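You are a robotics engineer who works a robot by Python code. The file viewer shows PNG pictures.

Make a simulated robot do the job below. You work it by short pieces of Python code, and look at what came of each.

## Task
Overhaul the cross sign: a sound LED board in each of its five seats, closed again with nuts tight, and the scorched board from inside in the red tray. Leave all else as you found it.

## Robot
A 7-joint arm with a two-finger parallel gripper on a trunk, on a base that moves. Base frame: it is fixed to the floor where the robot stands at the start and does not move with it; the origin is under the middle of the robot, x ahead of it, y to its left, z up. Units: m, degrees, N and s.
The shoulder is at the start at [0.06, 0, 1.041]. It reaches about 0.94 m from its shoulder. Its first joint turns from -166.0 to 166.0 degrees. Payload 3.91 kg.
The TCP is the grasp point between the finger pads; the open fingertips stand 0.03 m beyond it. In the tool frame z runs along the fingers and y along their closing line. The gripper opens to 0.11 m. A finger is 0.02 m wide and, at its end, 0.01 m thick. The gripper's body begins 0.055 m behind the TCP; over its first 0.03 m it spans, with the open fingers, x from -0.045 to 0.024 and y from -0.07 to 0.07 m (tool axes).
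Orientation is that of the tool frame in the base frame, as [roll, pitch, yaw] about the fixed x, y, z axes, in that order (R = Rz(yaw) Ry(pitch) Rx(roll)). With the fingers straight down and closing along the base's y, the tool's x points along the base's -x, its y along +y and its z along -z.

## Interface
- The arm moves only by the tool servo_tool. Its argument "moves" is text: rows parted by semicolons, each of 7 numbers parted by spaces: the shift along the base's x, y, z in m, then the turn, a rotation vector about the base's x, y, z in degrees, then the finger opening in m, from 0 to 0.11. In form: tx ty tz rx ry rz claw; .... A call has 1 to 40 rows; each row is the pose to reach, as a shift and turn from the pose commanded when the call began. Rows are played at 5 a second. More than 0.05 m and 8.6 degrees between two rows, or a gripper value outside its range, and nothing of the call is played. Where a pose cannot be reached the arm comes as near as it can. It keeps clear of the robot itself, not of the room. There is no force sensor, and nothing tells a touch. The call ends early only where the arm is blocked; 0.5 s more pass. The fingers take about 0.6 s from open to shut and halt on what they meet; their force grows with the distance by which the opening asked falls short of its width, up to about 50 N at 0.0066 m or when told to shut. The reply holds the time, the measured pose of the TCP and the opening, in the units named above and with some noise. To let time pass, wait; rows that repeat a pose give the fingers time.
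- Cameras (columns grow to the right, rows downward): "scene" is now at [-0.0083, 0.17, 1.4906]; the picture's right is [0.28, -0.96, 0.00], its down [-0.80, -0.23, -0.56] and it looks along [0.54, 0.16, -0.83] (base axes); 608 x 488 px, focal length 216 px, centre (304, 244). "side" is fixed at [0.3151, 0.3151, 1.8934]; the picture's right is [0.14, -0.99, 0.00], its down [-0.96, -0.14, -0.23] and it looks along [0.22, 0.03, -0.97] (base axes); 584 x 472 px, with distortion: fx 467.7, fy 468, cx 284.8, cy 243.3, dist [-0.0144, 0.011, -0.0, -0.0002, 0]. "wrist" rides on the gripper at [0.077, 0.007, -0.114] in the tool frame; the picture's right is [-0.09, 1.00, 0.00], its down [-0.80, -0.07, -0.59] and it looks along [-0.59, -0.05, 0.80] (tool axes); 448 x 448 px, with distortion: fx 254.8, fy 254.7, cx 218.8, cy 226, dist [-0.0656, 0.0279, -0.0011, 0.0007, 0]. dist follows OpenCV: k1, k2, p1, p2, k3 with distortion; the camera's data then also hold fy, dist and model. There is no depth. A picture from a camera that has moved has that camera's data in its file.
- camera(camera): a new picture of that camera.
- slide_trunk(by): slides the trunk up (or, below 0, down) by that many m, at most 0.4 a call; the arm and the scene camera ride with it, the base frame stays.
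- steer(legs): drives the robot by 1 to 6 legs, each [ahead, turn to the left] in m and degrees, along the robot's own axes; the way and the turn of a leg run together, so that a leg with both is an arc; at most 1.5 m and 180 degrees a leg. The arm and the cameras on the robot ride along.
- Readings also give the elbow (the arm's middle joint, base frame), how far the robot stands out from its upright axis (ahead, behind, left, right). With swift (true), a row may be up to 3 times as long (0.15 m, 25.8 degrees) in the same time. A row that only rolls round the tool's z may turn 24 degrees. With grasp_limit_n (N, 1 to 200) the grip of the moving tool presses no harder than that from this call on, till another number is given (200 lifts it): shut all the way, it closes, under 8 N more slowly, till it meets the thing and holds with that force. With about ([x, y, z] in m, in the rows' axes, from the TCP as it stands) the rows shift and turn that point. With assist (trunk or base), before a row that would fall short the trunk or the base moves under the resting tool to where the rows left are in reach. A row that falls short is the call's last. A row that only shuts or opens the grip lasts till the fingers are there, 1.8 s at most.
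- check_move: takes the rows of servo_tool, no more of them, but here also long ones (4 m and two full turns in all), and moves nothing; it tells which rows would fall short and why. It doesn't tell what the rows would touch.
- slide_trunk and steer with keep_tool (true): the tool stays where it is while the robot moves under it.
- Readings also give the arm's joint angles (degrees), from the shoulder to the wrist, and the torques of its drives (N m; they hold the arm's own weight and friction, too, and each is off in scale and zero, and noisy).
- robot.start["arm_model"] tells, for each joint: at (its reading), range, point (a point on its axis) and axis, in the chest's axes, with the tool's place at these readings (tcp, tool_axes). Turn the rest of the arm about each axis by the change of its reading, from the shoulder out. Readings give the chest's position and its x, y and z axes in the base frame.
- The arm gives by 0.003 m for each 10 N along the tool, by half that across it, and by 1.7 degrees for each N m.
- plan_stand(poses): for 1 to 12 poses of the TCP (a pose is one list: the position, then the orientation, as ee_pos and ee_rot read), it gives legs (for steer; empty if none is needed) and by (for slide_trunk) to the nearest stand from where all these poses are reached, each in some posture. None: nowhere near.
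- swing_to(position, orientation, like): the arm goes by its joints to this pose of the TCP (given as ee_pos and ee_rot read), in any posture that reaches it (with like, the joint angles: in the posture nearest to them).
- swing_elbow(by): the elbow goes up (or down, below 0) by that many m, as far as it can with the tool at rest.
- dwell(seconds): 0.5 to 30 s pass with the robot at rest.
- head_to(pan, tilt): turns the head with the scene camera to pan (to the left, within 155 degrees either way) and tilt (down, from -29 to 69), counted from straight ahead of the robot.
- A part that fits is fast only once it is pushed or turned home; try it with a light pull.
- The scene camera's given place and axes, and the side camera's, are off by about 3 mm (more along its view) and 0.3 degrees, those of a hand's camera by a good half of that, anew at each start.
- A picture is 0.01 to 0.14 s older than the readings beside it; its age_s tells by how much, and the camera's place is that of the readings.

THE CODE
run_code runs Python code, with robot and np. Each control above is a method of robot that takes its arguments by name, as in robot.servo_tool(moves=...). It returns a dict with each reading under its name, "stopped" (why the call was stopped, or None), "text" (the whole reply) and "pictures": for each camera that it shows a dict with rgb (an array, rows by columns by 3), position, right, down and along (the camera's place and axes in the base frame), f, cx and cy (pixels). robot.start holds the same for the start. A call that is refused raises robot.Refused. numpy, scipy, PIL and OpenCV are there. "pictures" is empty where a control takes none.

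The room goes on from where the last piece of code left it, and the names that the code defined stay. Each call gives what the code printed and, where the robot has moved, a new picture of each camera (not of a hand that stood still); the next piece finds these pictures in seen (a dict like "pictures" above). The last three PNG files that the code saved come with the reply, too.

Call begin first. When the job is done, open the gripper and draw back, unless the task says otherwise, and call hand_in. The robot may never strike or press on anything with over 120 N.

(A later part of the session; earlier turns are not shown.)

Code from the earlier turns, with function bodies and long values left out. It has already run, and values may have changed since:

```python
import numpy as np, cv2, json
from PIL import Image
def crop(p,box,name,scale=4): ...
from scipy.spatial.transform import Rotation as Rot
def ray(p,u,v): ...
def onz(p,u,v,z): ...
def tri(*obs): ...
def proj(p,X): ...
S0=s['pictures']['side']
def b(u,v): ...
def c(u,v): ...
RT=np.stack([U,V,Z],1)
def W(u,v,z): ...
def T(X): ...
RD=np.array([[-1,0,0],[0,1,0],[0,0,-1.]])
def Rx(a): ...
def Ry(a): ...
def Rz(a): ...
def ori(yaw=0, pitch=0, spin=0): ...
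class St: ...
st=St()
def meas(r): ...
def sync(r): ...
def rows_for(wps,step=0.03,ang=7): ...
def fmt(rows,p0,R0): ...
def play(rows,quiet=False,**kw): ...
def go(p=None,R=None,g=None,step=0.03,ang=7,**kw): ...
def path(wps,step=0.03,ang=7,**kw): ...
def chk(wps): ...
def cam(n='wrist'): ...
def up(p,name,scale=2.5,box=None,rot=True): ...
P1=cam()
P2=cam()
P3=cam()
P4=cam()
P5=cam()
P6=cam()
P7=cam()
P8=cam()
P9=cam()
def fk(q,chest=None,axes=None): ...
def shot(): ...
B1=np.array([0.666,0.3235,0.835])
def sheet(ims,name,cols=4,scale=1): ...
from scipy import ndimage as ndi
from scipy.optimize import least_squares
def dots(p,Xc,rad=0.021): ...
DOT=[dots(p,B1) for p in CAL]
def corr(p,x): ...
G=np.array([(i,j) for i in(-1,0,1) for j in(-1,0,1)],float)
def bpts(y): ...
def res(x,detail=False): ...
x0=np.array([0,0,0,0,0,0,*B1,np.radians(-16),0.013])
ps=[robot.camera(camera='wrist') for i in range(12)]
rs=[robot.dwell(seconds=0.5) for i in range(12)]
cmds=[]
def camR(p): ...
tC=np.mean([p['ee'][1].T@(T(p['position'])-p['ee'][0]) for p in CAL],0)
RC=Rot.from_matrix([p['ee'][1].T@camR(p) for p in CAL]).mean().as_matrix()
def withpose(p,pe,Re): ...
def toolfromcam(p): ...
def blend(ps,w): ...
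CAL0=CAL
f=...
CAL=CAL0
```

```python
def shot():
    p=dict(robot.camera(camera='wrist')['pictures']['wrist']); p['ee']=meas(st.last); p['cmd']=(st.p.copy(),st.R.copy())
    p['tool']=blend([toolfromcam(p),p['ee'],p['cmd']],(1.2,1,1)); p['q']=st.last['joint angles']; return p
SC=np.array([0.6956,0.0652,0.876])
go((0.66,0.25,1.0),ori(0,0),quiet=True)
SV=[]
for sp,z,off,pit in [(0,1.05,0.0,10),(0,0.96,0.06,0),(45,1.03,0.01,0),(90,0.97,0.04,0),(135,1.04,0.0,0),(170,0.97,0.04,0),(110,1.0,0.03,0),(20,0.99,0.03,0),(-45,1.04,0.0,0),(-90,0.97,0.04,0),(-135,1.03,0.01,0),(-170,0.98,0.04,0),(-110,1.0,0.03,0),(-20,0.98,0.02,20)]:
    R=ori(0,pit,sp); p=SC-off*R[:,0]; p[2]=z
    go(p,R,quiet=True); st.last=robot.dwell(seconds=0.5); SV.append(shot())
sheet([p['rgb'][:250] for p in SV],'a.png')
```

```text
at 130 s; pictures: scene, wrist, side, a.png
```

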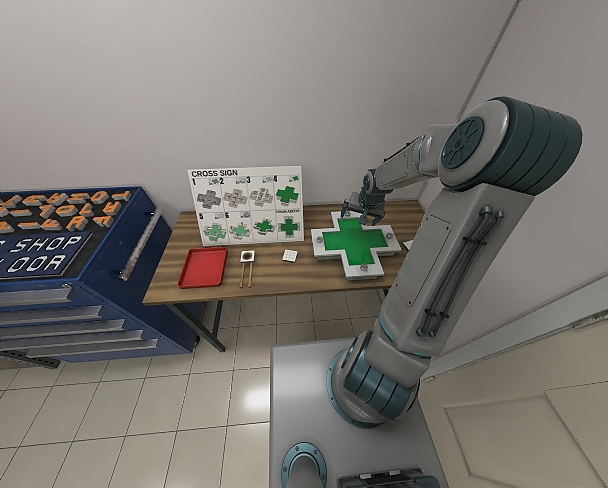

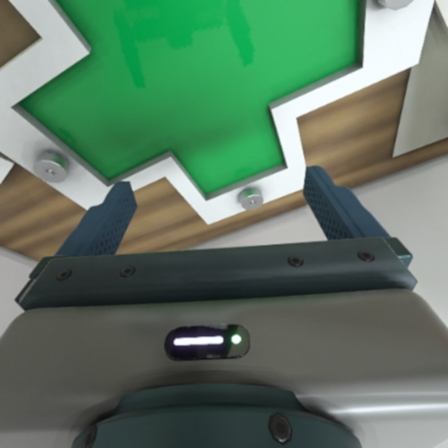

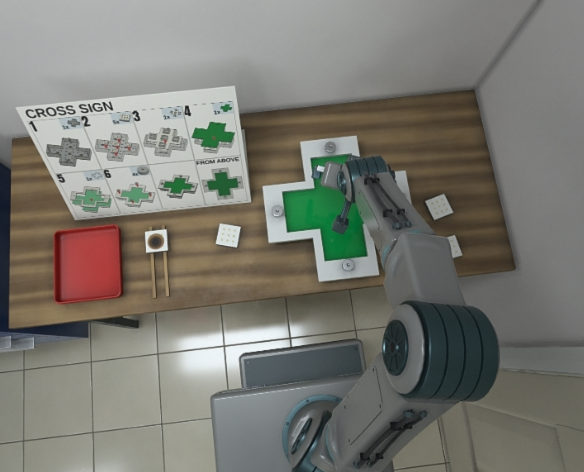

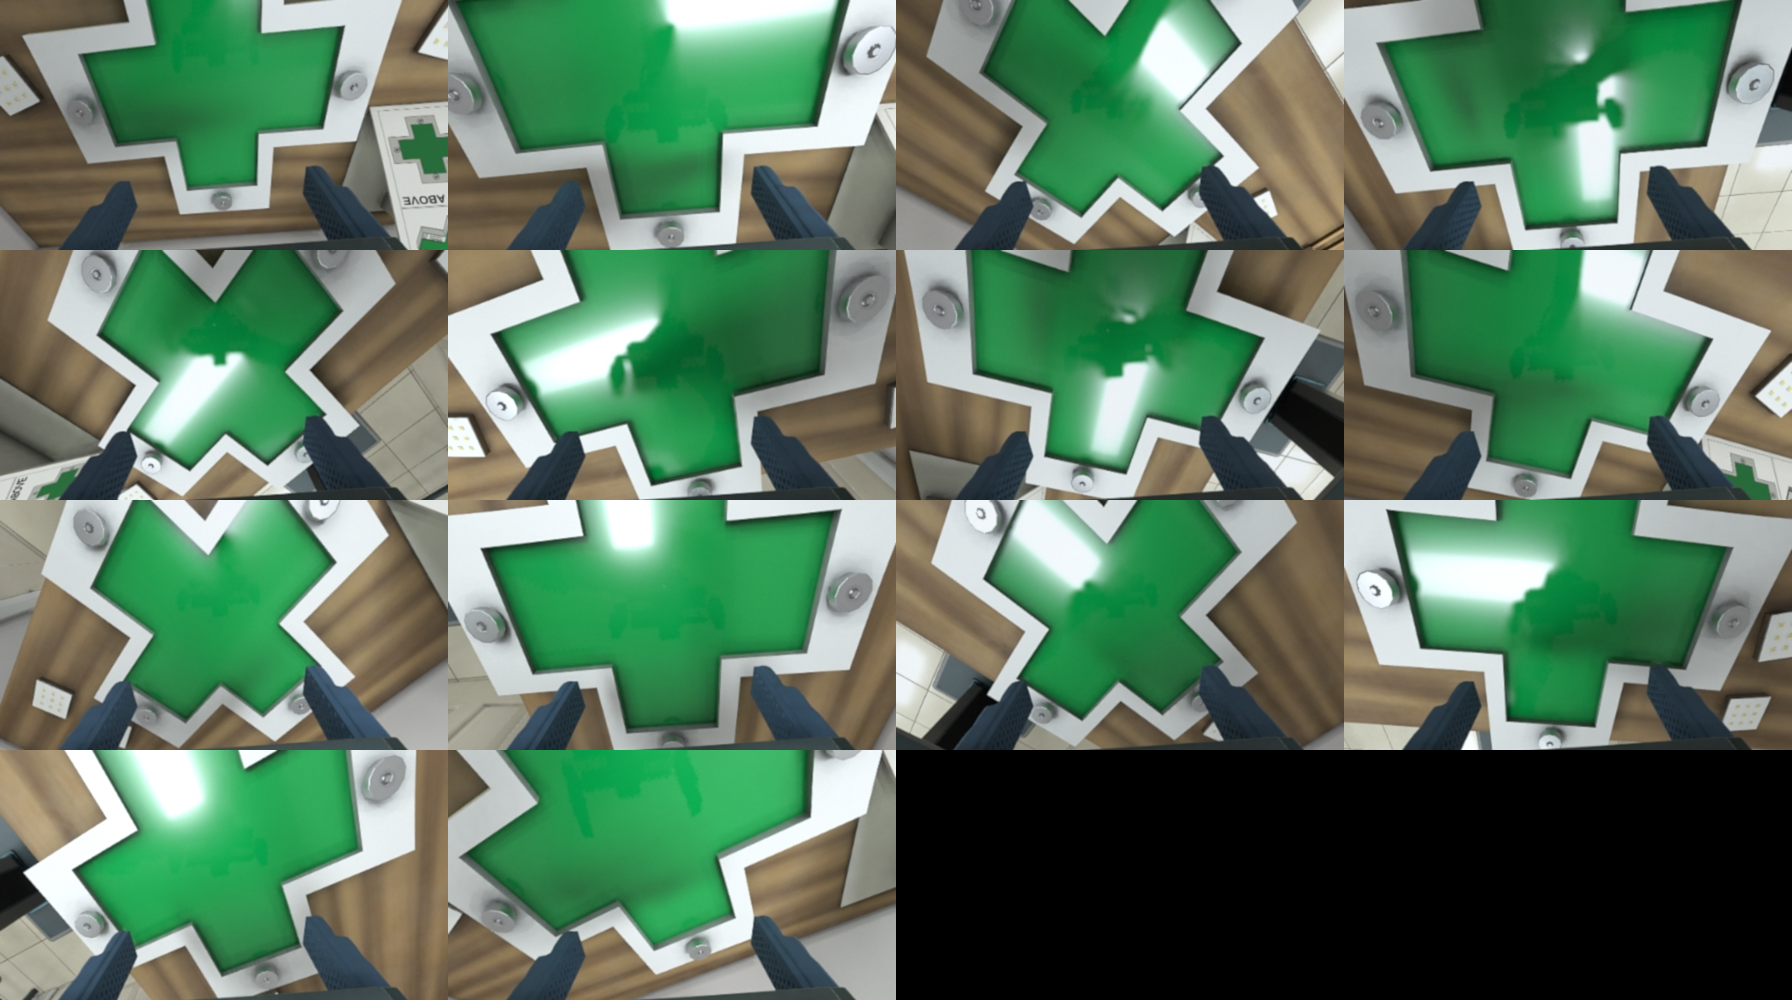

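```python
def intr(p): return p['f'],p.get('fy',p['f']),p['cx'],p['cy'],np.array(p.get('dist',np.zeros(5)),float)
def pj(I,Rc,tc,X):
    c=(np.atleast_2d(X)-tc)@Rc; x=c[:,0]/c[:,2];y=c[:,1]/c[:,2]
    fx,fy,cx,cy,d=I; r2=x*x+y*y; k=1+d[0]*r2+d[1]*r2*r2+d[4]*r2**3
    xd=x*k+2*d[2]*x*y+d[3]*(r2+2*x*x); yd=y*k+d[2]*(r2+2*y*y)+2*d[3]*x*y
    uv=np.stack([fx*xd+cx,fy*yd+cy],1); uv[(c[:,2]<0.01)|(r2>3)]=-999
    return uv
def cross(a,b): # ccw outline, half width a, half length b
    q=np.array([(b,-a),(b,a),(a,a)]); out=[]
    for k in range(4):
        out+=list(q@Rz(90*k)[:2,:2].T)
    return np.array(out)
def samples(poly,z,sgn,n,margin=0.12):
    # points on edges and in-plane normals that point to the dark side
    P=[];N=[]
    for i in range(len(poly)):
        a,b_=poly[i],poly[(i+1)%len(poly)]; d=(b_-a)/np.linalg.norm(b_-a); nn=sgn*np.array([d[1],-d[0]])
        for t in np.linspace(margin,1-margin,n): P.append([*(a+(b_-a)*t),z]); N.append([*nn,0])
    return np.array(P),np.array(N)
GM=np.zeros((448,448),np.uint8)
cv2.fillPoly(GM,[np.array([(0,300),(35,252),(50,250),(85,200),(115,175),(135,175),(143,205),(125,250),(320,235),(298,195),(300,160),(325,160),(358,182),(395,232),(448,260),(448,448),(0,448)],np.int32)],1)
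def findedge(ch,uv,nv,rng,mask=None,thr=6):
    ts=np.arange(-rng-1.5,rng+1.51,0.25)
    xy=uv[:,None,:]+ts[None,:,None]*nv[:,None,:]; tv=np.stack([-nv[:,1],nv[:,0]],1)
    pr=sum(ndi.map_coordinates(ch,[(xy[...,1]+k*tv[:,1:2]),(xy[...,0]+k*tv[:,0:1])],order=1,mode='nearest') for k in(-1,0,1))/3
    g=-ndi.gaussian_filter1d(pr,2.5,axis=1,order=1)*4
    g[:,:6]=g[:,:6]*0.999; i=np.argmax(g[:,6:-6],1)+6; a=np.arange(len(uv))
    den=g[a,i-1]-2*g[a,i]+g[a,i+1]; off=np.where(den<0,0.5*(g[a,i-1]-g[a,i+1])/np.minimum(den,-1e-9),0)
    t=ts[i]+np.clip(off,-1,1)*0.25; ok=(g[a,i]>thr)&(i>6)&(i<len(ts)-7)
    h,w=ch.shape; ok&=(uv[:,0]>4)&(uv[:,0]<w-5)&(uv[:,1]>4)&(uv[:,1]<h-5)
    if mask is not None: ok&=mask[np.clip(uv[:,1].astype(int),0,h-1),np.clip(uv[:,0].astype(int),0,w-1)]==0
    return uv+t[:,None]*nv,ok
def imnormals(I,Rc,tc,P,N):
    uv=pj(I,Rc,tc,P); Tn=np.stack([-N[:,1],N[:,0],N[:,2]*0],1)
    t=pj(I,Rc,tc,P+Tn*1e-3)-uv; n=pj(I,Rc,tc,P+N*1e-3)-uv
    nv=np.stack([t[:,1],-t[:,0]],1); nv/=np.linalg.norm(nv,axis=1,keepdims=True)+1e-12
    nv*=np.sign((nv*n).sum(1))[:,None]; return uv,nv
def framemodel(y):
    P1_,N1=samples(cross(y[4],y[5]),0,1,7);P2_,N2=samples(cross(y[6],y[7]),0,-1,6)
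    R=Rz(np.degrees(y[3])); return np.vstack([P1_,P2_])@R.T+y[:3],np.vstack([N1,N2])@R.T
def campose(tool,x,d=np.zeros(6)):
    pe,Re=tool; pe=pe+d[:3]; Re=Rot.from_rotvec(d[3:]).as_matrix()@Re
    return Re@RC@Rot.from_rotvec(x[3:6]).as_matrix(), pe+Re@(tC+x[:3])
IW=intr(SV[0])
def overlay(p,I,Rc,tc,polys,name,scale=3,box=None,pts=None,rot=False):
    im=cv2.resize(p['rgb'],None,fx=scale,fy=scale,interpolation=cv2.INTER_CUBIC)
    for poly in polys:
        poly=np.array(poly); Q=np.vstack([np.linspace(poly[i],poly[(i+1)%len(poly)],12) for i in range(len(poly))])
        for q in (pj(I,Rc,tc,Q)+0.5)*scale-0.5:
            if q[0]>-100: cv2.circle(im,(int(q[0]*16),int(q[1]*16)),16,(255,0,0),-1,cv2.LINE_AA,4)
    if pts is not None:
        for q in (np.array(pts)+0.5)*scale-0.5: cv2.circle(im,(int(q[0]*16),int(q[1]*16)),24,(0,0,255),-1,cv2.LINE_AA,4)
    I_=Image.fromarray(im)
    if box: I_=I_.crop([int(v*scale) for v in box])
    if rot: I_=I_.rotate(180)
    if name: I_.save(name)
    return np.array(I_)
nv_=len(SV)
X=np.concatenate([np.zeros(6),[0.694,0.064,0.875,0,0.067,0.168,0.047,0.125],np.zeros(6*nv_)])
for it,rng in enumerate([7,5,3,2,1.5]):
    obs=[]
    P,N=framemodel(X[6:14])
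    for k,p in enumerate(SV):
        Rc,tc=campose(p['tool'],X[:6],X[14+6*k:20+6*k]); uv,nv=imnormals(IW,Rc,tc,P,N)
        e,ok=findedge(p['rgb'][...,2].astype(float),uv,nv,rng,GM); obs.append((e,nv,ok))
    def rs_(X):
        P,N=framemodel(X[6:14]); out=[]
        for k,p in enumerate(SV):
            Rc,tc=campose(p['tool'],X[:6],X[14+6*k:20+6*k]); e,nv,ok=obs[k]
            r=((pj(IW,Rc,tc,P[ok])-e[ok])*nv[ok]).sum(1)/(0.1*rng+0.1)
            out.append(np.sign(r)*np.sqrt(2*np.log1p(r*r/2)))
        d=X[14:].reshape(-1,6)
        return np.concatenate(out+[(d[:,:3]/0.0004).ravel(),(d[:,3:]/0.0015).ravel(),X[:3]/0.002,X[3:6]/0.004])
    f=least_squares(rs_,X,x_scale=0.001,max_nfev=15); X=f.x
    print(np.round(X[:14]*1000,2),f.cost,sum(o[2].sum() for o in obs))
print(np.round(X[14:].reshape(-1,6)*1000,2))
cov=np.linalg.inv(f.jac.T@f.jac); print(np.sqrt(np.diag(cov))[:14]*1000)
HE=X[:6].copy(); FR=X[6:14].copy()
def poly3(poly,y,dz=0): return np.c_[poly,np.zeros(len(poly))+dz]@Rz(np.degrees(y[3])).T+y[:3]
overlay(SV[0],IW,*campose(SV[0]['tool'],HE,X[14:20]),[poly3(cross(FR[4],FR[5]),FR),poly3(cross(FR[6],FR[7]),FR)],'a.png',3,(0,0,448,250));
```

```text
[ -0.16   0.33  -1.09  -1.19   2.32   0.62 693.26  63.04 872.22   0.84
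  66.84 166.18  48.37 122.94] 73.87165186735767 1258
[ -0.16   0.35  -1.15  -1.16   2.4    0.32 693.26  63.03 872.26   1.12
  66.84 166.19  48.37 122.95] 90.89609932434679 1314
[ -0.17   0.33  -1.29  -1.05   2.65   0.04 693.24  63.03 872.29   1.49
  66.86 166.26  48.39 123.01] 98.67574957994513 1310
[ -0.17   0.31  -1.34  -1.04   2.82  -0.14 693.24  63.03 872.29   1.73
  66.88 166.3   48.41 123.03] 137.3737761624439 1314
[ -0.16   0.3   -1.36  -1.04   2.93  -0.27 693.23  63.03 872.28   1.9
  66.88 166.32  48.41 123.04] 179.38839524766684 1315
[[ 0.41  0.05  0.63  0.49  1.55  1.21]
 [-0.13 -0.06 -0.02  0.54 -0.44 -0.17]
 [ 0.27  0.32 -0.14  1.26  0.17 -1.86]
 [ 0.03 -1.06 -0.36  0.2   0.81 -1.45]
 [-0.25  0.36  0.72  0.37 -0.94  0.7 ]
 [-0.03  0.24  0.21 -0.01  0.57  0.89]
 [ 0.09 -0.22 -0.01 -0.06  0.2  -0.12]
 [ 0.02  0.31 -0.22  1.32 -0.18 -0.04]
 [-0.07 -0.16 -0.72  0.27  1.05 -1.49]
 [ 0.28  0.07 -0.06  1.06  2.07  1.49]
 [-0.12 -0.68  0.36 -0.35 -0.02  0.29]
 [ 0.15  0.4  -0.21  0.13  0.06  0.43]
 [-0.25  0.1  -0.14 -0.84  0.56  0.37]
 [-0.38  0.32 -0.03 -0.64  0.02 -0.1 ]]
[0.2179 0.2092 1.1115 0.5122 1.7695 2.213  0.1194 0.1147 1.1136 2.8072
 0.2073 0.5152 0.1502 0.3811]
at 130 s; pictures: a.png
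```

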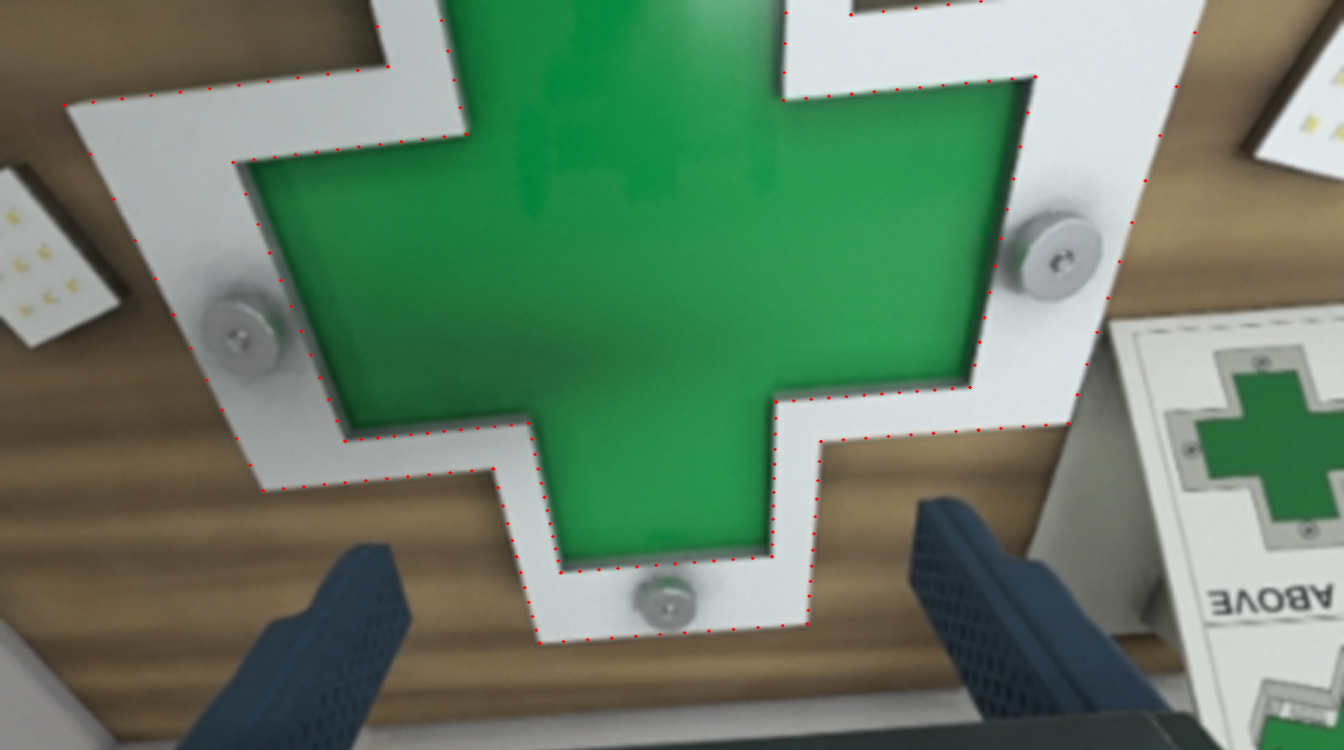

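```python
for p in (P1,P2,P3,P4,P5,P6,P7,P8,P9): p['tool']=toolfromcam(p)
VS=SV+[P2,P3,P9]; sig=[1]*len(SV)+[1.4]*3
X=np.concatenate([X,np.zeros(18)])
for it,rng in enumerate([3,2,1.5,1.5]):
    obs=[]
    P,N=framemodel(X[6:14])
    for k,p in enumerate(VS):
        Rc,tc=campose(p['tool'],X[:6],X[14+6*k:20+6*k]); uv,nv=imnormals(IW,Rc,tc,P,N)
        e,ok=findedge(p['rgb'][...,2].astype(float),uv,nv,rng,GM,4); obs.append((e,nv,ok))
    def rs_(X):
        P,N=framemodel(X[6:14]); out=[]
        for k,p in enumerate(VS):
            Rc,tc=campose(p['tool'],X[:6],X[14+6*k:20+6*k]); e,nv,ok=obs[k]
            r=((pj(IW,Rc,tc,P[ok])-e[ok])*nv[ok]).sum(1)/(0.1*rng+0.1)
            out.append(np.sign(r)*np.sqrt(2*np.log1p(r*r/2)))
        d=X[14:].reshape(-1,6)/np.array(sig)[:,None]
        return np.concatenate(out+[(d[:,:3]/0.0004).ravel(),(d[:,3:]/0.0012).ravel(),X[:3]/0.002,X[3:6]/0.004])
    f=least_squares(rs_,X,x_scale=0.001,max_nfev=15); X=f.x
    print(np.round(X[:14]*1000,2),f.cost,sum(o[2].sum() for o in obs))
print(np.round(X[14:].reshape(-1,6)[-3:]*1000,2))
cov=np.linalg.inv(f.jac.T@f.jac); print(np.sqrt(np.diag(cov))[:14]*1000)
HE=X[:6].copy(); FR=X[6:14].copy()
CP=[campose(p['tool'],HE,X[14+6*k:20+6*k]) for k,p in enumerate(VS)]
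def circ(c,r,n=12,a0=0): return np.array([(c[0]+r*np.cos(t),c[1]+r*np.sin(t),c[2]) for t in a0+np.arange(n)*2*np.pi/n])
def bp(I,Rc,tc,uv):
    K=np.array([[I[0],0,I[2]],[0,I[1],I[3]],[0,0,1.]])
    xy=cv2.undistortPointsIter(np.array(uv,float).reshape(-1,1,2),K,I[4],None,None,(3,30,1e-9)).reshape(-1,2)
    d=np.c_[xy,np.ones(len(xy))]@Rc.T; return d/np.linalg.norm(d,axis=1,keepdims=True)
def hit(I,Rc,tc,uv,ax,val):
    d=bp(I,Rc,tc,uv); return tc+d*((val-tc[ax])/d[:,ax])[:,None]
def a2(x,y): return (360-(x/5)-0.5,250-(y/5)-0.5)   # P2 crop
Rc,tc=CP[-3]; un=FR[0]-FR[5]
print('edge',hit(IW,Rc,tc,[a2(213,579),a2(215,655),a2(216,677),a2(1262,486),a2(1268,557),a2(1269,577)],0,un))
print('nut',hit(IW,Rc,tc,[a2(642,405),a2(812,397),a2(648,470),a2(727,381),a2(712,400),a2(745,399)],0,FR[0]-0.139))
def a3(x,y): return (448-x/3-0.5,280-y/3-0.5)
Rc,tc=CP[-2]
for z in(0.882,0.884,0.886): print(z,hit(IW,Rc,tc,[a3(724,446),a3(655,490),a3(792,485),a3(724,521)],2,z))
for uu in (0.012,0.014,0.016):
  print('housing',uu,hit(IW,Rc,tc,[a3(436,756),a3(1040,686),a3(1038,805)],0,un+uu), hit(IW,*CP[-3],[a2(338,672),a2(1150,590)],0,un+uu))
print(hit(IW,Rc,tc,[a3(200,562),a3(186,467),a3(1175,470),a3(1176,376)],0,FR[0]-0.055))
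# fingertips in the tool frame
Rt,tt=campose((np.zeros(3),np.eye(3)),HE)
print(hit(IW,Rt,tt,[a3(426,338),a3(435,262),a3(955,294),a3(933,220)],2,0.03))
overlay(P2,IW,*CP[-3],[poly3(cross(FR[4],FR[5]),FR),poly3(cross(FR[6],FR[7]),FR)],'a.png',5,(90,90,360,250),rot=True);
```

```text
[  0.01   0.39  -2.57  -0.92   3.51  -0.95 693.2   62.91 872.64   2.88
  67.13 166.93  48.59 123.49] 172.24959441742365 1590
[  0.03   0.37  -2.51  -0.98   3.55  -0.85 693.2   62.91 872.57   2.79
  67.13 166.94  48.59 123.49] 223.33534366231478 1591
[  0.04   0.36  -2.5   -0.99   3.59  -0.85 693.19  62.92 872.55   2.81
  67.13 166.95  48.59 123.5 ] 288.33862146159504 1593
[  0.04   0.36  -2.5   -0.99   3.59  -0.85 693.19  62.92 872.55   2.8
  67.14 166.95  48.59 123.5 ] 288.1602701683134 1594
[[ 0.29  1.15 -0.81  1.56 -0.18  1.58]
 [ 0.14  0.87 -0.56  1.37  1.06  1.01]
 [ 0.15  0.6   0.24  0.53  0.07 -0.13]]
[0.1641 0.1583 0.726  0.4211 0.7963 0.8273 0.1145 0.1094 0.4953 1.0654
 0.1188 0.2943 0.0863 0.2182]
edge [[ 0.5262  0.1289  0.8725]
 [ 0.5262  0.1291  0.8634]
 [ 0.5262  0.1291  0.8607]
 [ 0.5262 -0.004   0.8724]
 [ 0.5262 -0.0037  0.8634]
 [ 0.5262 -0.0036  0.8609]]
nut [[0.5542 0.075  0.8866]
 [0.5542 0.0499 0.8857]
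 [0.5542 0.0749 0.8772]
 [0.5542 0.0623 0.889 ]
 [0.5542 0.0647 0.8865]
 [0.5542 0.0599 0.8862]]
0.882 [[0.5741 0.0604 0.882 ]
 [0.5599 0.0755 0.882 ]
 [0.557  0.0489 0.882 ]
 [0.5478 0.0632 0.882 ]]
0.884 [[0.5706 0.0606 0.884 ]
 [0.5567 0.0754 0.884 ]
 [0.5539 0.0494 0.884 ]
 [0.5449 0.0634 0.884 ]]
0.886 [[0.567  0.0609 0.886 ]
 [0.5535 0.0753 0.886 ]
 [0.5507 0.0499 0.886 ]
 [0.542  0.0636 0.886 ]]
housing 0.012 [[0.5382 0.1171 0.8479]
 [0.5382 0.0079 0.8481]
 [0.5382 0.0079 0.8221]] [[0.5382 0.1173 0.8567]
 [0.5382 0.0078 0.8575]]
housing 0.014 [[0.5402 0.1179 0.8458]
 [0.5402 0.0068 0.8461]
 [0.5402 0.0068 0.8196]] [[0.5402 0.1178 0.8562]
 [0.5402 0.007  0.8569]]
housing 0.016 [[0.5422 0.1187 0.8438]
 [0.5422 0.0057 0.844 ]
 [0.5422 0.0057 0.8171]] [[0.5422 0.1183 0.8556]
 [0.5422 0.0063 0.8564]]
[[ 0.6382  0.2189  0.8221]
 [ 0.6382  0.2175  0.8538]
 [ 0.6382 -0.0919  0.8205]
 [ 0.6382 -0.0907  0.8535]]
[[ 0.0099  0.0558  0.03  ]
 [-0.0079  0.0558  0.03  ]
 [ 0.0096 -0.0553  0.03  ]
 [-0.009  -0.0556  0.03  ]]
at 130 s; pictures: a.png
```

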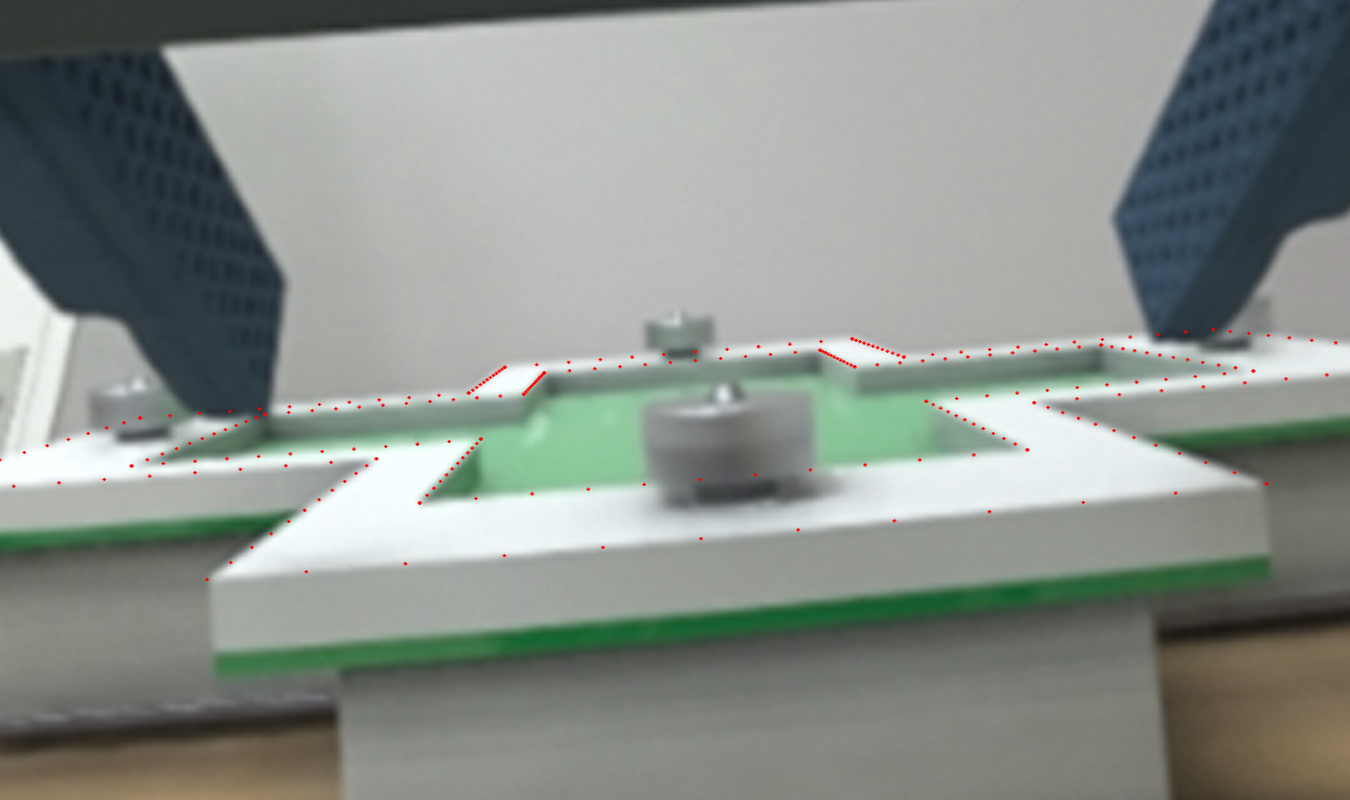

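```python
ZT=0.8215
def wp(p,d=np.zeros(6)): return campose(p['tool'],HE,d)
def fixedpose(p): return camR(p),T(p['position'])
def rect(p,pose,z,u0,u1,v0,v1,res=0.0005,grid=0.01,mask=None,interp=cv2.INTER_CUBIC):
    us=np.arange(u1,u0,-res);vs=np.arange(v1,v0,-res); VV,UU=np.meshgrid(vs,us)
    uv=pj(intr(p),*pose,np.stack([UU.ravel(),VV.ravel(),np.full(UU.size,z)],1)).astype(np.float32).reshape(*UU.shape,2)
    im=cv2.remap(p['rgb'],uv[...,0],uv[...,1],interp)
    if grid:
        for u in np.arange(np.ceil(u0/grid),u1/grid)*grid:
            y=int(round((u1-u)/res)); cv2.line(im,(0,y),(8,y),(255,0,0),1); cv2.putText(im,'%d'%round(u*1000),(10,y+4),0,0.38,(255,0,0),1,cv2.LINE_AA)
        for v in np.arange(np.ceil(v0/grid),v1/grid)*grid:
            x=int(round((v1-v)/res)); cv2.line(im,(x,0),(x,8),(255,0,0),1); cv2.putText(im,'%d'%round(v*1000),(x-12,20),0,0.38,(255,0,0),1,cv2.LINE_AA)
            for u in np.arange(np.ceil(u0/grid),u1/grid)*grid: cv2.circle(im,(x,int(round((u1-u)/res))),1,(255,0,0),-1)
    return im
# refine the side camera against the known frame
def fitcam(p,pose,model,rngs=(4,2,1.5),ch=2,mask=None,sp=0.004,sr=0.006,thr=5):
    I=intr(p);P,N=model;d=np.zeros(6)
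    def ps(d): return Rot.from_rotvec(d[3:]).as_matrix()@pose[0],pose[1]+d[:3]
    for rng in rngs:
        uv,nv=imnormals(I,*ps(d),P,N); e,ok=findedge(p['rgb'][...,ch].astype(float),uv,nv,rng,mask,thr)
        def r_(d):
            r=((pj(I,*ps(d),P[ok])-e[ok])*nv[ok]).sum(1)/(0.1*rng+0.1)
            return np.concatenate([np.sign(r)*np.sqrt(2*np.log1p(r*r/2)),d[:3]/sp,d[3:]/sr])
        f=least_squares(r_,d,x_scale=0.001);d=f.x
    return ps(d),d,ok.sum(),f.cost
SP,d,n,c_=fitcam(S0,fixedpose(S0),framemodel(FR)); print(d*1000,n,c_)
IS=intr(S0)
Image.fromarray(rect(S0,SP,ZT,0.45,1.0,-0.36,0.88,0.0008,0.05)).save('a.png')
go((0.60,0.30,1.03),ori(0,0),quiet=True); go((0.60,0.42,1.0),ori(0,10)); Q1=shot()
Image.fromarray(rect(Q1,wp(Q1),ZT+0.006,0.48,0.80,0.18,0.66,0.0004,0.02)).save('b.png')
```

```text
[ 3.0863 -0.7226 -3.509  -2.0392  4.3414  2.701 ] 156 35.53252175558598
t134 at [0.5977 0.4213 1.0002] err [-2.3  1.3  0.2] [-0.2  0.1 -0. ] g 0.1102 q [-4.0, 21.9, 38.1, 114.4, -29.2, 44.1, 60.5] tq [-0.05, -13.96, 2.86, -5.77, 0.02, -0.2, -0.04]
at 134 s; pictures: scene, wrist, side, a.png, b.png
```

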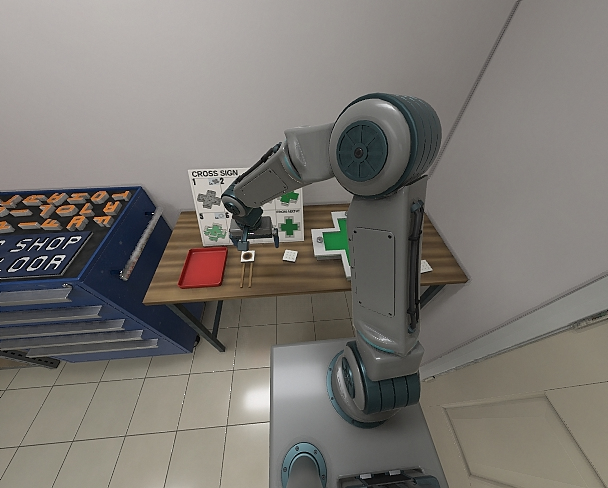

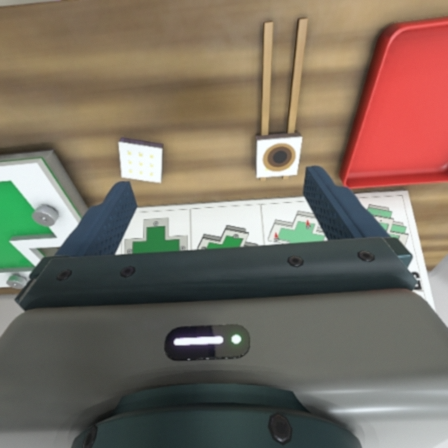

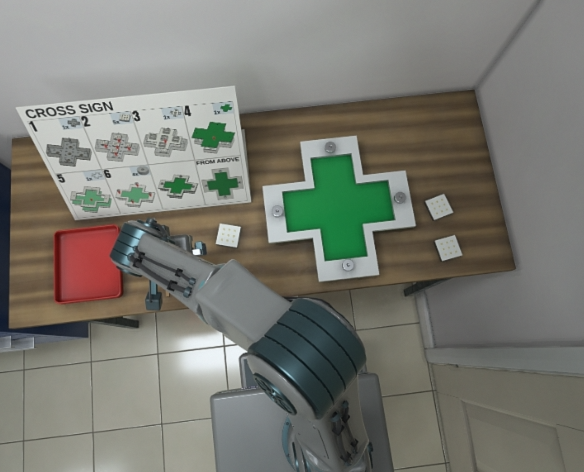

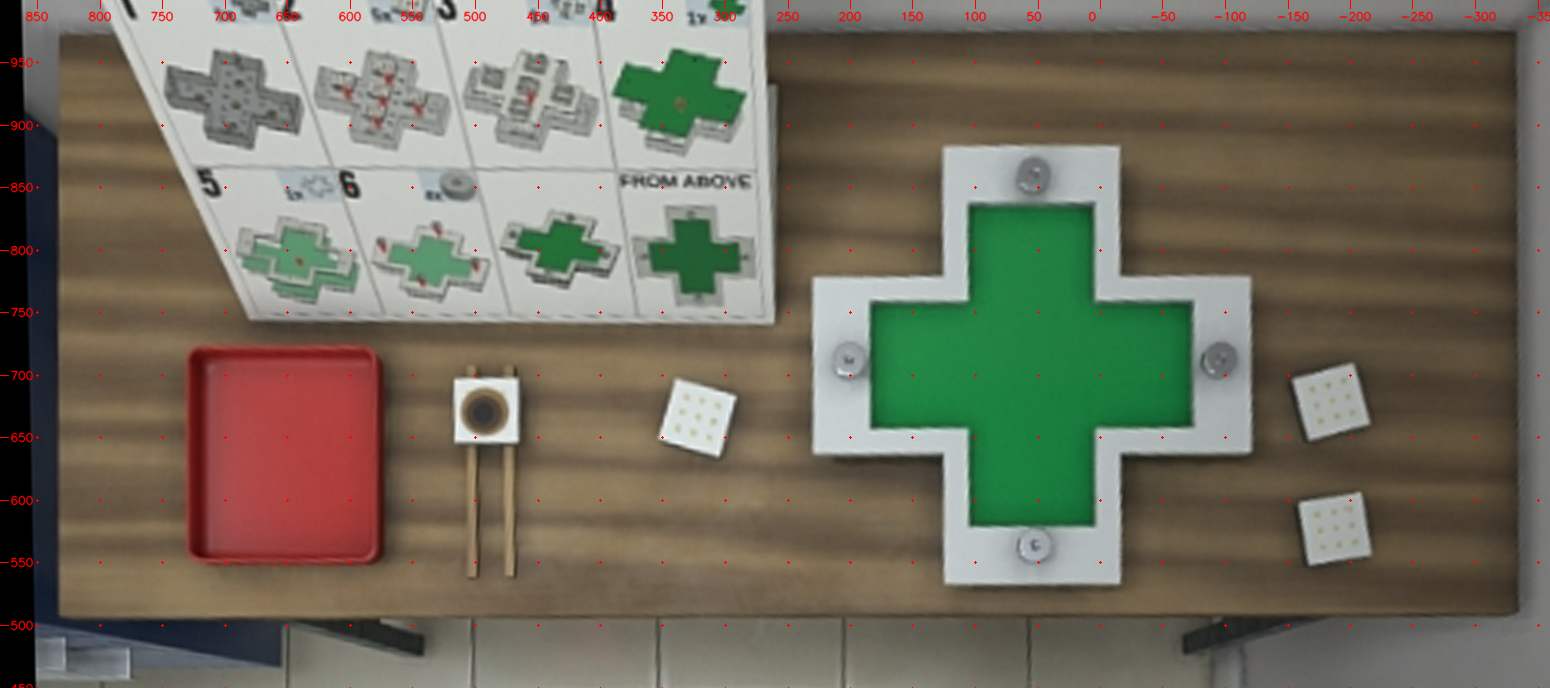

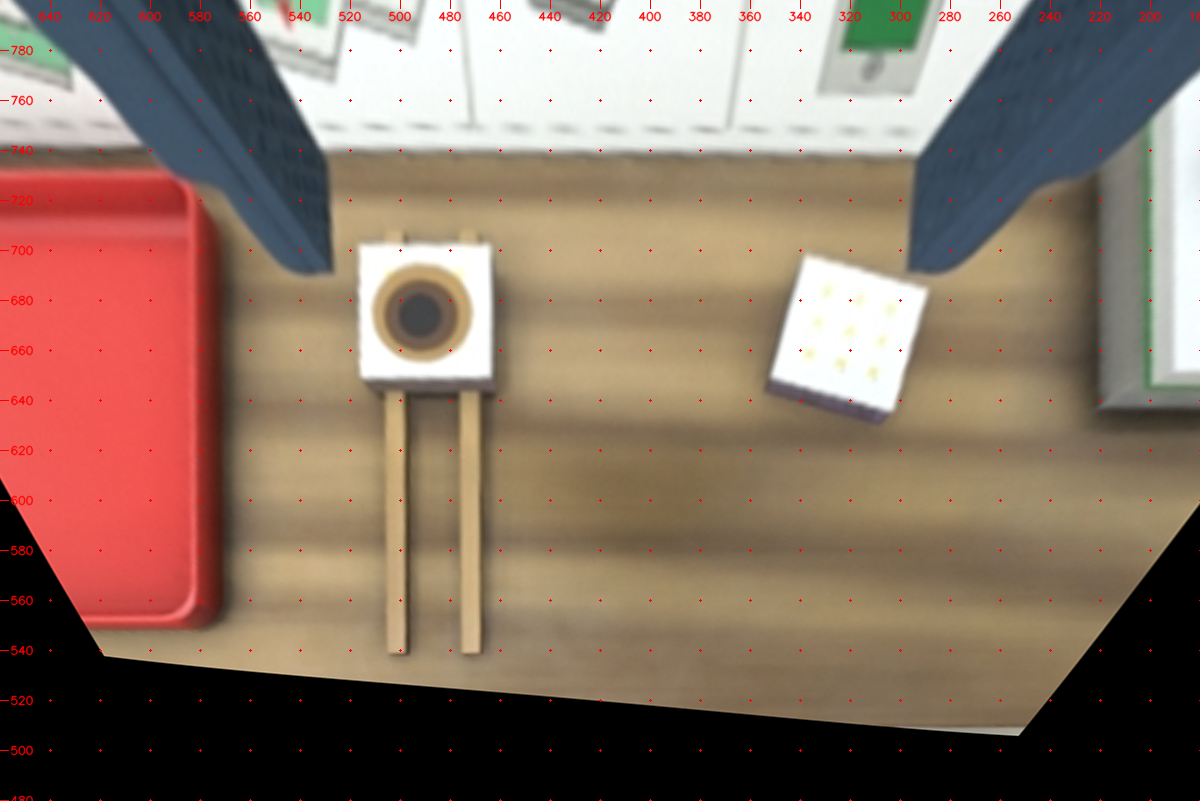

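```python
def dense(poly,st_=0.004):
    return np.vstack([np.linspace(poly[i],poly[(i+1)%len(poly)],max(2,int(np.linalg.norm(poly[i]-poly[(i+1)%len(poly)])/st_))) for i in range(len(poly))])
def sdcross(P,c,yaw,a,b):
    Q=np.abs((P-c)@Rz(yaw)[:2,:2])
    def box(h):
        d=Q-h; return np.linalg.norm(np.maximum(d,0),axis=1)+np.minimum(d.max(1),0)
    return np.minimum(box(np.array([a,b])),box(np.array([b,a])))
def rectp(u0,u1,v0,v1): return np.array([(u0,v0),(u1,v0),(u1,v1),(u0,v1)])
OB=np.vstack([dense(cross(0.055,0.155)+FR[:2]),dense(rectp(0.539,0.708,0.468,0.505)),dense(rectp(0.643,0.695,0.462,0.514)),dense(rectp(0.738,0.93,0.26,0.68)),dense(rectp(0.548,0.72,0.573,0.725))])
for umin in (0.535,0.545,0.56):
  for yaw in range(-45,45,5):
    best=max((sdcross(OB,np.array([u,v]),yaw,0.067,0.167).min(),u,v) for u in np.arange(umin,0.6,0.005) for v in np.arange(0.27,0.36,0.003))
    if best[0]>0.003: print(umin,yaw,np.round(best,4))
```

```text
0.535 0 [0.007 0.56  0.294]
0.535 5 [0.005 0.535 0.291]
0.545 0 [0.007 0.56  0.294]
0.545 5 [0.0048 0.545  0.291 ]
0.56 0 [0.007 0.56  0.294]
at 134 s; pictures: none, as the robot has not moved
```

```python
Rs=Rz(np.degrees(FR[3]))
NUT={n:FR[:3]+Rs@np.array([*d,0])*0.140 for n,d in dict(near=(-1,0),left=(0,1),far=(1,0),right=(0,-1)).items()}
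print(NUT)
ims=[]
for n,c_ in NUT.items():
    sc=[]
    for k,p in enumerate(VS):
        uv=pj(IW,*CP[k],c_+[0,0,0.0135])[0]
        if 25<uv[0]<423 and 25<uv[1]<240 and not GM[int(uv[1]),int(uv[0])] and p is not P2: sc.append((np.linalg.norm(CP[k][1]-c_),k))
    for d,k in sorted(sc)[:5]:
        im=rect(VS[k],CP[k],0.886,c_[0]-0.02,c_[0]+0.01999,c_[1]-0.02,c_[1]+0.01999,0.00016,0)[:250,:250].copy()
        cv2.circle(im,(125,125),int(0.0125/0.00016),(255,0,0),1,cv2.LINE_AA); cv2.drawMarker(im,(125,125),(255,0,0),0,8); ims.append(im)
sheet(ims,'a.png',5)
```

```text
{'near': array([0.5532, 0.0625, 0.8725]), 'left': array([0.6928, 0.2029, 0.8725]), 'far': array([0.8332, 0.0633, 0.8725]), 'right': array([ 0.6936, -0.0771,  0.8725])}
at 134 s; pictures: a.png
```

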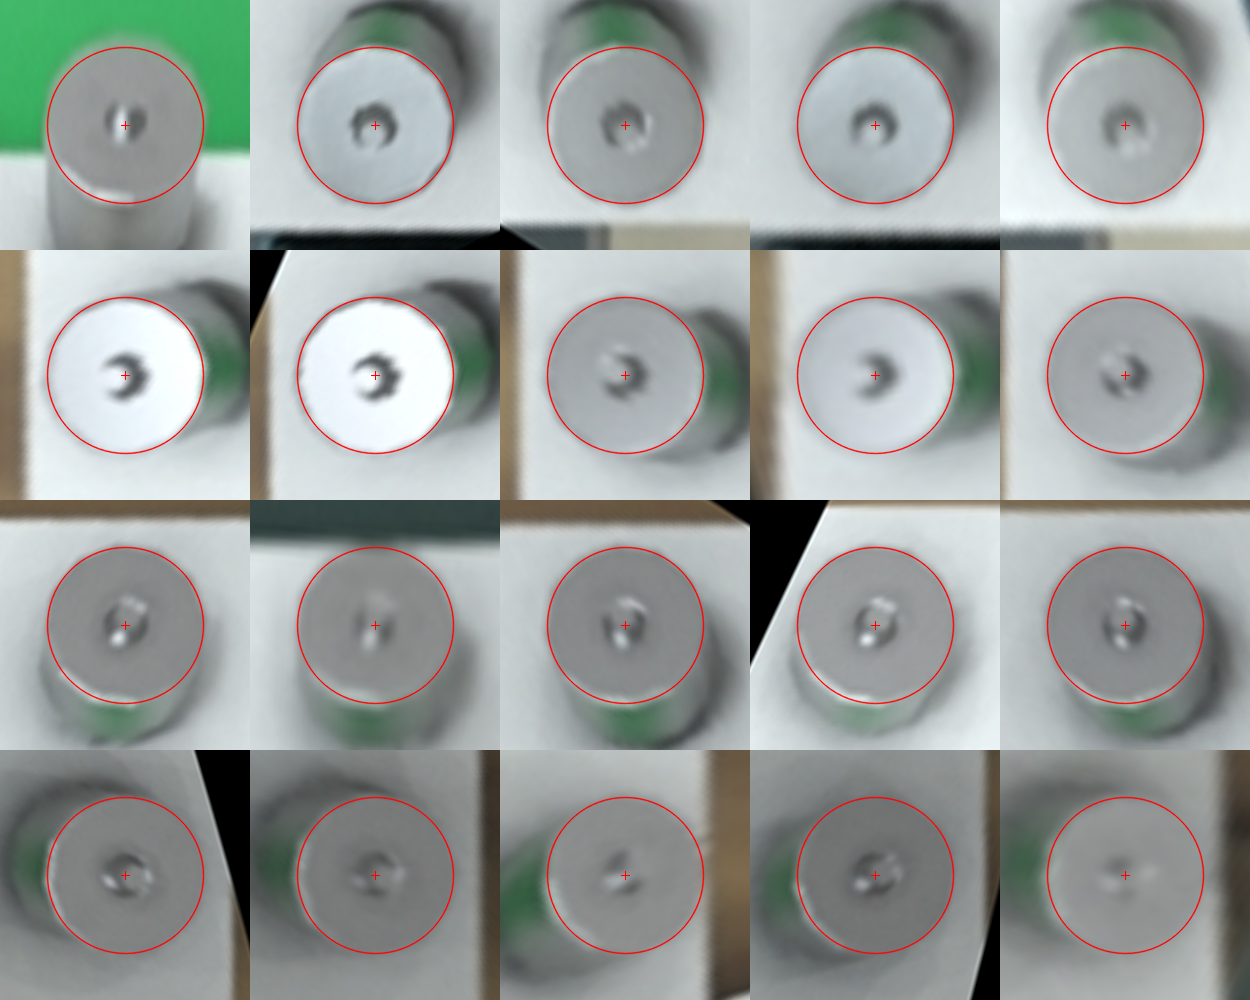

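```python
Rt,tt=campose((np.zeros(3),np.eye(3)),HE)
def gmask(g):
    m=np.zeros((448,448),np.uint8)
    cv2.fillPoly(m,[np.array([(0,300),(35,252),(395,230),(448,260),(448,448),(0,448)],np.int32)],1)
    for s_ in(1,-1):
        pts=[(x,s_*(g/2+y),z) for x in(-0.012,0.012) for y,z in((-0.002,0.032),(0.012,0.032),(-0.002,-0.05),(0.024,-0.05),(0.019,0.012))]
        cv2.fillConvexPoly(m,cv2.convexHull(pj(IW,Rt,tt,np.array(pts)).astype(np.int32)),1)
    return m
def tool_of(pose):
    Re=pose[0]@Rt.T; return pose[1]-Re@tt,Re
def locate(model=None,extra=None,verbose=True,rngs=(4,2,1.5),**kw):
    p=shot(); m=gmask(st.last['gripper_width'])
    if extra is not None: m=m|extra
    pose,d,n,c_=fitcam(p,wp(p),model or framemodel(FR),rngs,mask=m,sp=0.001,sr=0.0012,**kw)
    p['pose']=pose; pe,Re=tool_of(pose); p['true']=(pe,Re)
    if verbose: print('true-cmd',np.round((pe-st.p)*1000,2),np.round(np.degrees(Rot.from_matrix(Re@st.R.T).as_rotvec()),2),'meas-cmd',np.round((p['ee'][0]-st.p)*1000,2),'n',n,'cost %.0f'%c_)
    return p
def spin_of(R): 
    M=R@RD.T; return np.degrees(np.arctan2(M[1,0],M[0,0]))
def roll_to(sp,p=None,g=None,ang=8,**kw):
    s0=spin_of(st.R); p0=st.p.copy(); p1=p0 if p is None else np.array(p,float)
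    n=int(max(1,np.ceil(abs(sp-s0)/ang),np.ceil(np.linalg.norm(p1-p0)/0.03)))
    return play([(p0+(p1-p0)*i/n,Rz(s0+(sp-s0)*i/n)@RD,st.g if g is None else g) for i in range(1,n+1)],**kw)
n0=NUT['near']
path([((0.58,0.2,1.0),ori(0,0)),((n0[0],n0[1],0.96),ori(0,0),0.045)])
go((n0[0],n0[1],0.93)); 
for sp in (0,75,150,0,-75,-150):
    roll_to(sp); p=locate()
up(p,'a.png',3)
```

```text
t138 at [0.5512 0.062  0.9612] err [-2.  -0.5  1.2] [ 0.2 -0.3  0.2] g 0.045 q [48.0, 14.3, 34.0, 131.7, -12.9, 36.8, -4.1] tq [-0.81, -10.55, 1.19, -5.37, -0.05, -0.02, 0.05]
t138 at [0.5508 0.063  0.9291] err [-2.4  0.5 -0.9] [ 0.1  0.1 -0. ] g 0.045 q [44.6, 18.9, 30.8, 132.6, -17.8, 32.4, 0.7] tq [-0.24, -11.91, 1.44, -4.51, 0.0, -0.12, 0.03]
t138 at [0.551  0.0628 0.9291] err [-2.2  0.3 -0.9] [0.1 0.  0. ] g 0.045 q [44.6, 18.8, 30.8, 132.6, -17.8, 32.4, 0.7] tq [0.1, -12.13, 1.73, -4.66, 0.11, 0.03, -0.02]
true-cmd [-0.94 -0.06 -1.05] [0.07 0.05 0.01] meas-cmd [-2.16  0.3  -0.9 ] n 16 cost 2
t141 at [0.5518 0.0631 0.929 ] err [-1.4  0.6 -1. ] [ 0.  -0.2  0.2] g 0.045 q [60.2, 23.3, 49.3, 132.6, -30.9, 35.5, -61.9] tq [-0.63, -10.66, 2.84, -4.94, -0.01, 0.06, 0.0]
true-cmd [0.05 0.01 0.03] [ 0.02 -0.16  0.03] meas-cmd [-1.35  0.6  -1.  ] n 37 cost 9
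t143 at [0.5532 0.0625 0.9287] err [ 0.   0.  -1.3] [0.  0.1 0.3] g 0.045 q [73.1, 33.5, 66.9, 132.3, -47.1, 43.8, -121.9] tq [0.16, -11.23, 5.06, -4.48, -0.04, 0.01, 0.04]
true-cmd [ 1.06 -0.3   0.42] [ 0.06  0.04 -0.15] meas-cmd [ 0.05  0.02 -1.3 ] n 43 cost 43
t147 at [0.5531 0.0626 0.9285] err [-0.   0.  -1.5] [-0.1 -0.1 -0.1] g 0.045 q [44.2, 18.7, 30.4, 132.5, -17.8, 32.3, 0.8] tq [0.39, -12.02, 1.58, -4.69, 0.11, -0.02, -0.05]
true-cmd [ 0.21 -0.41  0.07] [-0.1  -0.08 -0.  ] meas-cmd [-0.05  0.04 -1.5 ] n 15 cost 3
t150 at [0.552  0.0634 0.9298] err [-1.2  0.9 -0.2] [-0.1  0.1 -0.3] g 0.045 q [29.3, 16.8, 13.7, 132.5, -7.8, 31.5, 66.5] tq [-0.23, -12.62, 0.53, -4.49, 0.05, -0.07, 0.02]
true-cmd [-0.82 -0.52  0.21] [-0.1   0.09 -0.  ] meas-cmd [-1.18  0.86 -0.2 ] n 36 cost 15
t152 at [0.5538 0.0631 0.9303] err [0.6 0.6 0.3] [0.3 0.2 0. ] g 0.045 q [13.0, 16.6, -4.4, 132.3, 2.7, 31.4, 131.0] tq [-0.42, -12.95, -0.41, -4.51, -0.07, -0.07, 0.03]
true-cmd [0.15 0.77 0.04] [0.23 0.15 0.2 ] meas-cmd [0.61 0.59 0.3 ] n 41 cost 22
at 152 s; pictures: scene, wrist, side, a.png
```

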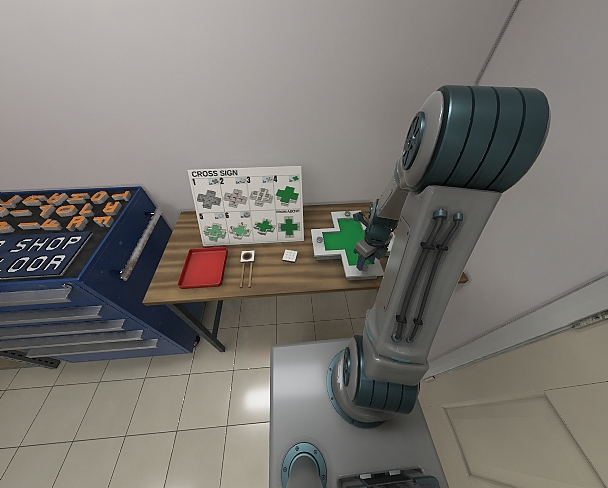

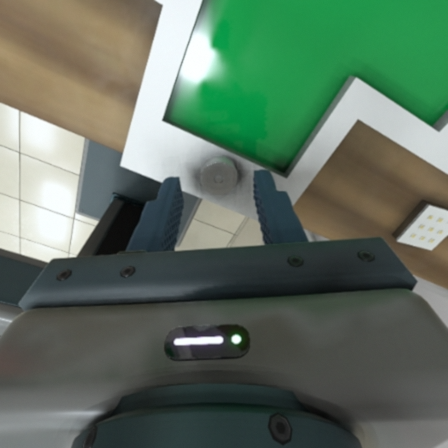

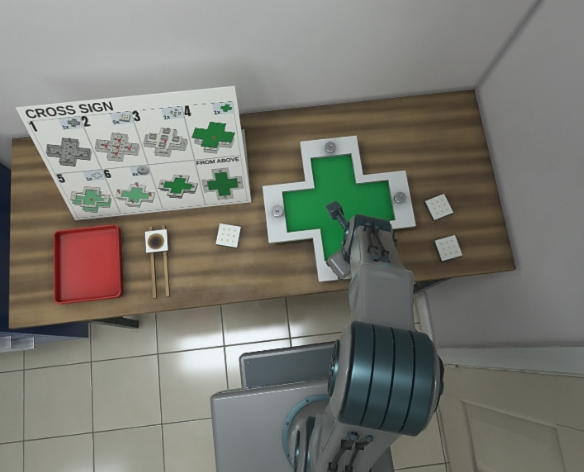

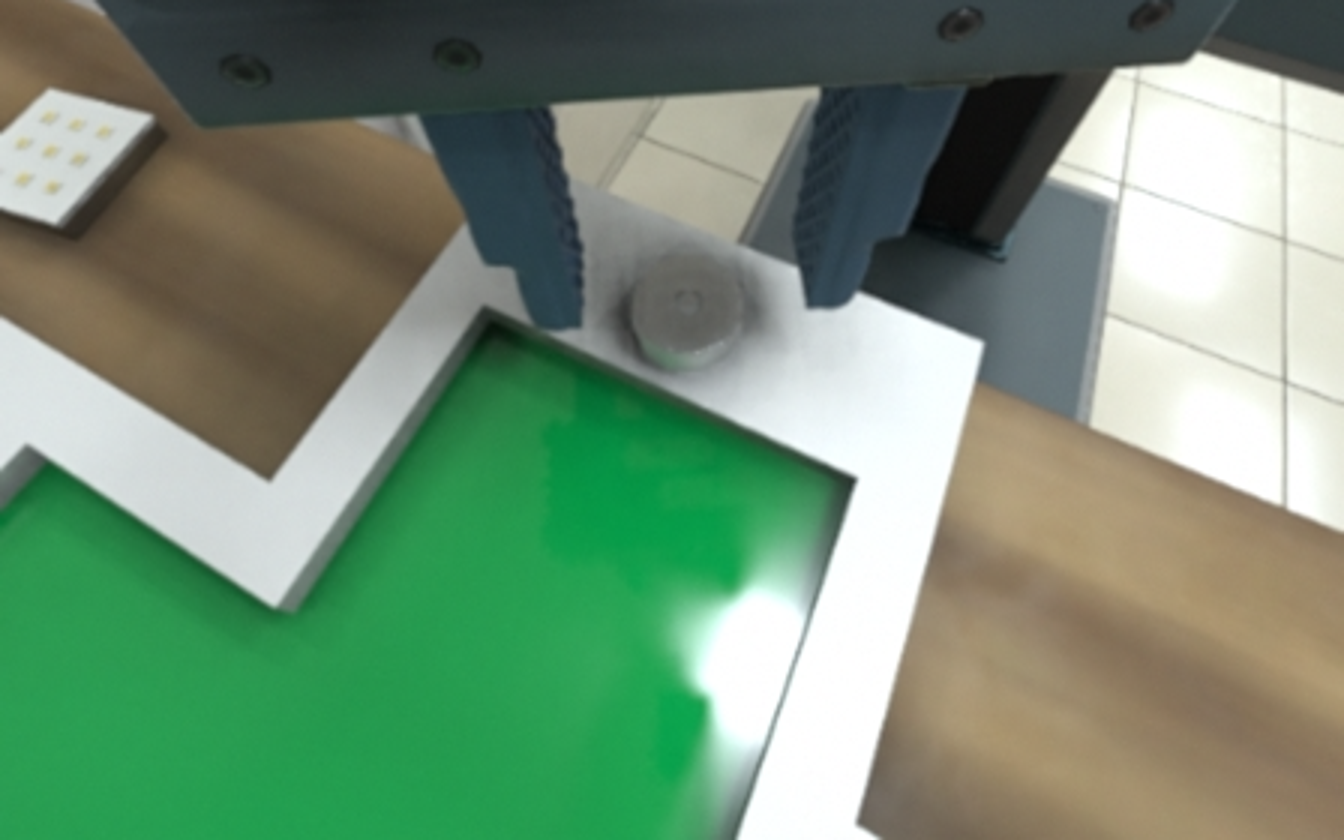

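```python
go((n0[0],n0[1],0.9055),g=0.036,step=0.008); p=locate()
go(g=0.0,grasp_limit_n=45); go(); 
A=locate()
roll_to(-110,ang=5); B=locate()
def two(ps,name,box=(130,90,310,230),scale=4):
    sheet([np.array(Image.fromarray(p['rgb']).crop(box).rotate(180)) for p in ps],name,min(len(ps),3),scale)
two([p,A,B],'a.png',scale=3)
```

```text
t153 at [0.5538 0.063  0.9062] err [0.6 0.5 0.7] [0.3 0.3 0.1] g 0.0365 q [15.3, 20.0, -2.0, 133.0, 1.8, 27.3, 131.9] tq [-0.71, -13.82, -0.23, -4.02, 0.11, -0.1, 0.04]
true-cmd [-0.57  0.71  0.2 ] [0.18 0.11 0.05] meas-cmd [0.59 0.49 0.7 ] n 36 cost 15
t154 at [0.5538 0.0629 0.9063] err [0.6 0.4 0.8] [0.3 0.2 0.1] g 0.0231 q [15.3, 20.0, -2.0, 133.0, 1.8, 27.2, 131.9] tq [-0.95, -13.17, 0.0, -3.66, 0.05, 0.11, 0.07]
t154 at [0.5538 0.0629 0.9063] err [0.6 0.4 0.8] [0.3 0.2 0.1] g 0.0231 q [15.3, 20.0, -2.0, 133.1, 1.8, 27.1, 131.9] tq [-0.68, -13.08, 0.27, -3.56, 0.05, 0.11, 0.05]
true-cmd [-0.13  0.09 -0.26] [0.14 0.03 0.04] meas-cmd [0.56 0.4  0.8 ] n 38 cost 16
t157 at [0.5539 0.0629 0.9063] err [0.7 0.4 0.8] [-0.1  0.1  0.2] g 0.0231 q [22.9, 20.0, 6.6, 133.1, -5.1, 27.1, 98.4] tq [-0.06, -15.73, 0.63, -5.46, 0.24, -0.16, -0.04]
true-cmd [-0.05 -0.27 -0.17] [0.04 0.06 0.21] meas-cmd [0.66 0.37 0.8 ] n 30 cost 7
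at 157 s; pictures: scene, wrist, side, a.png
```

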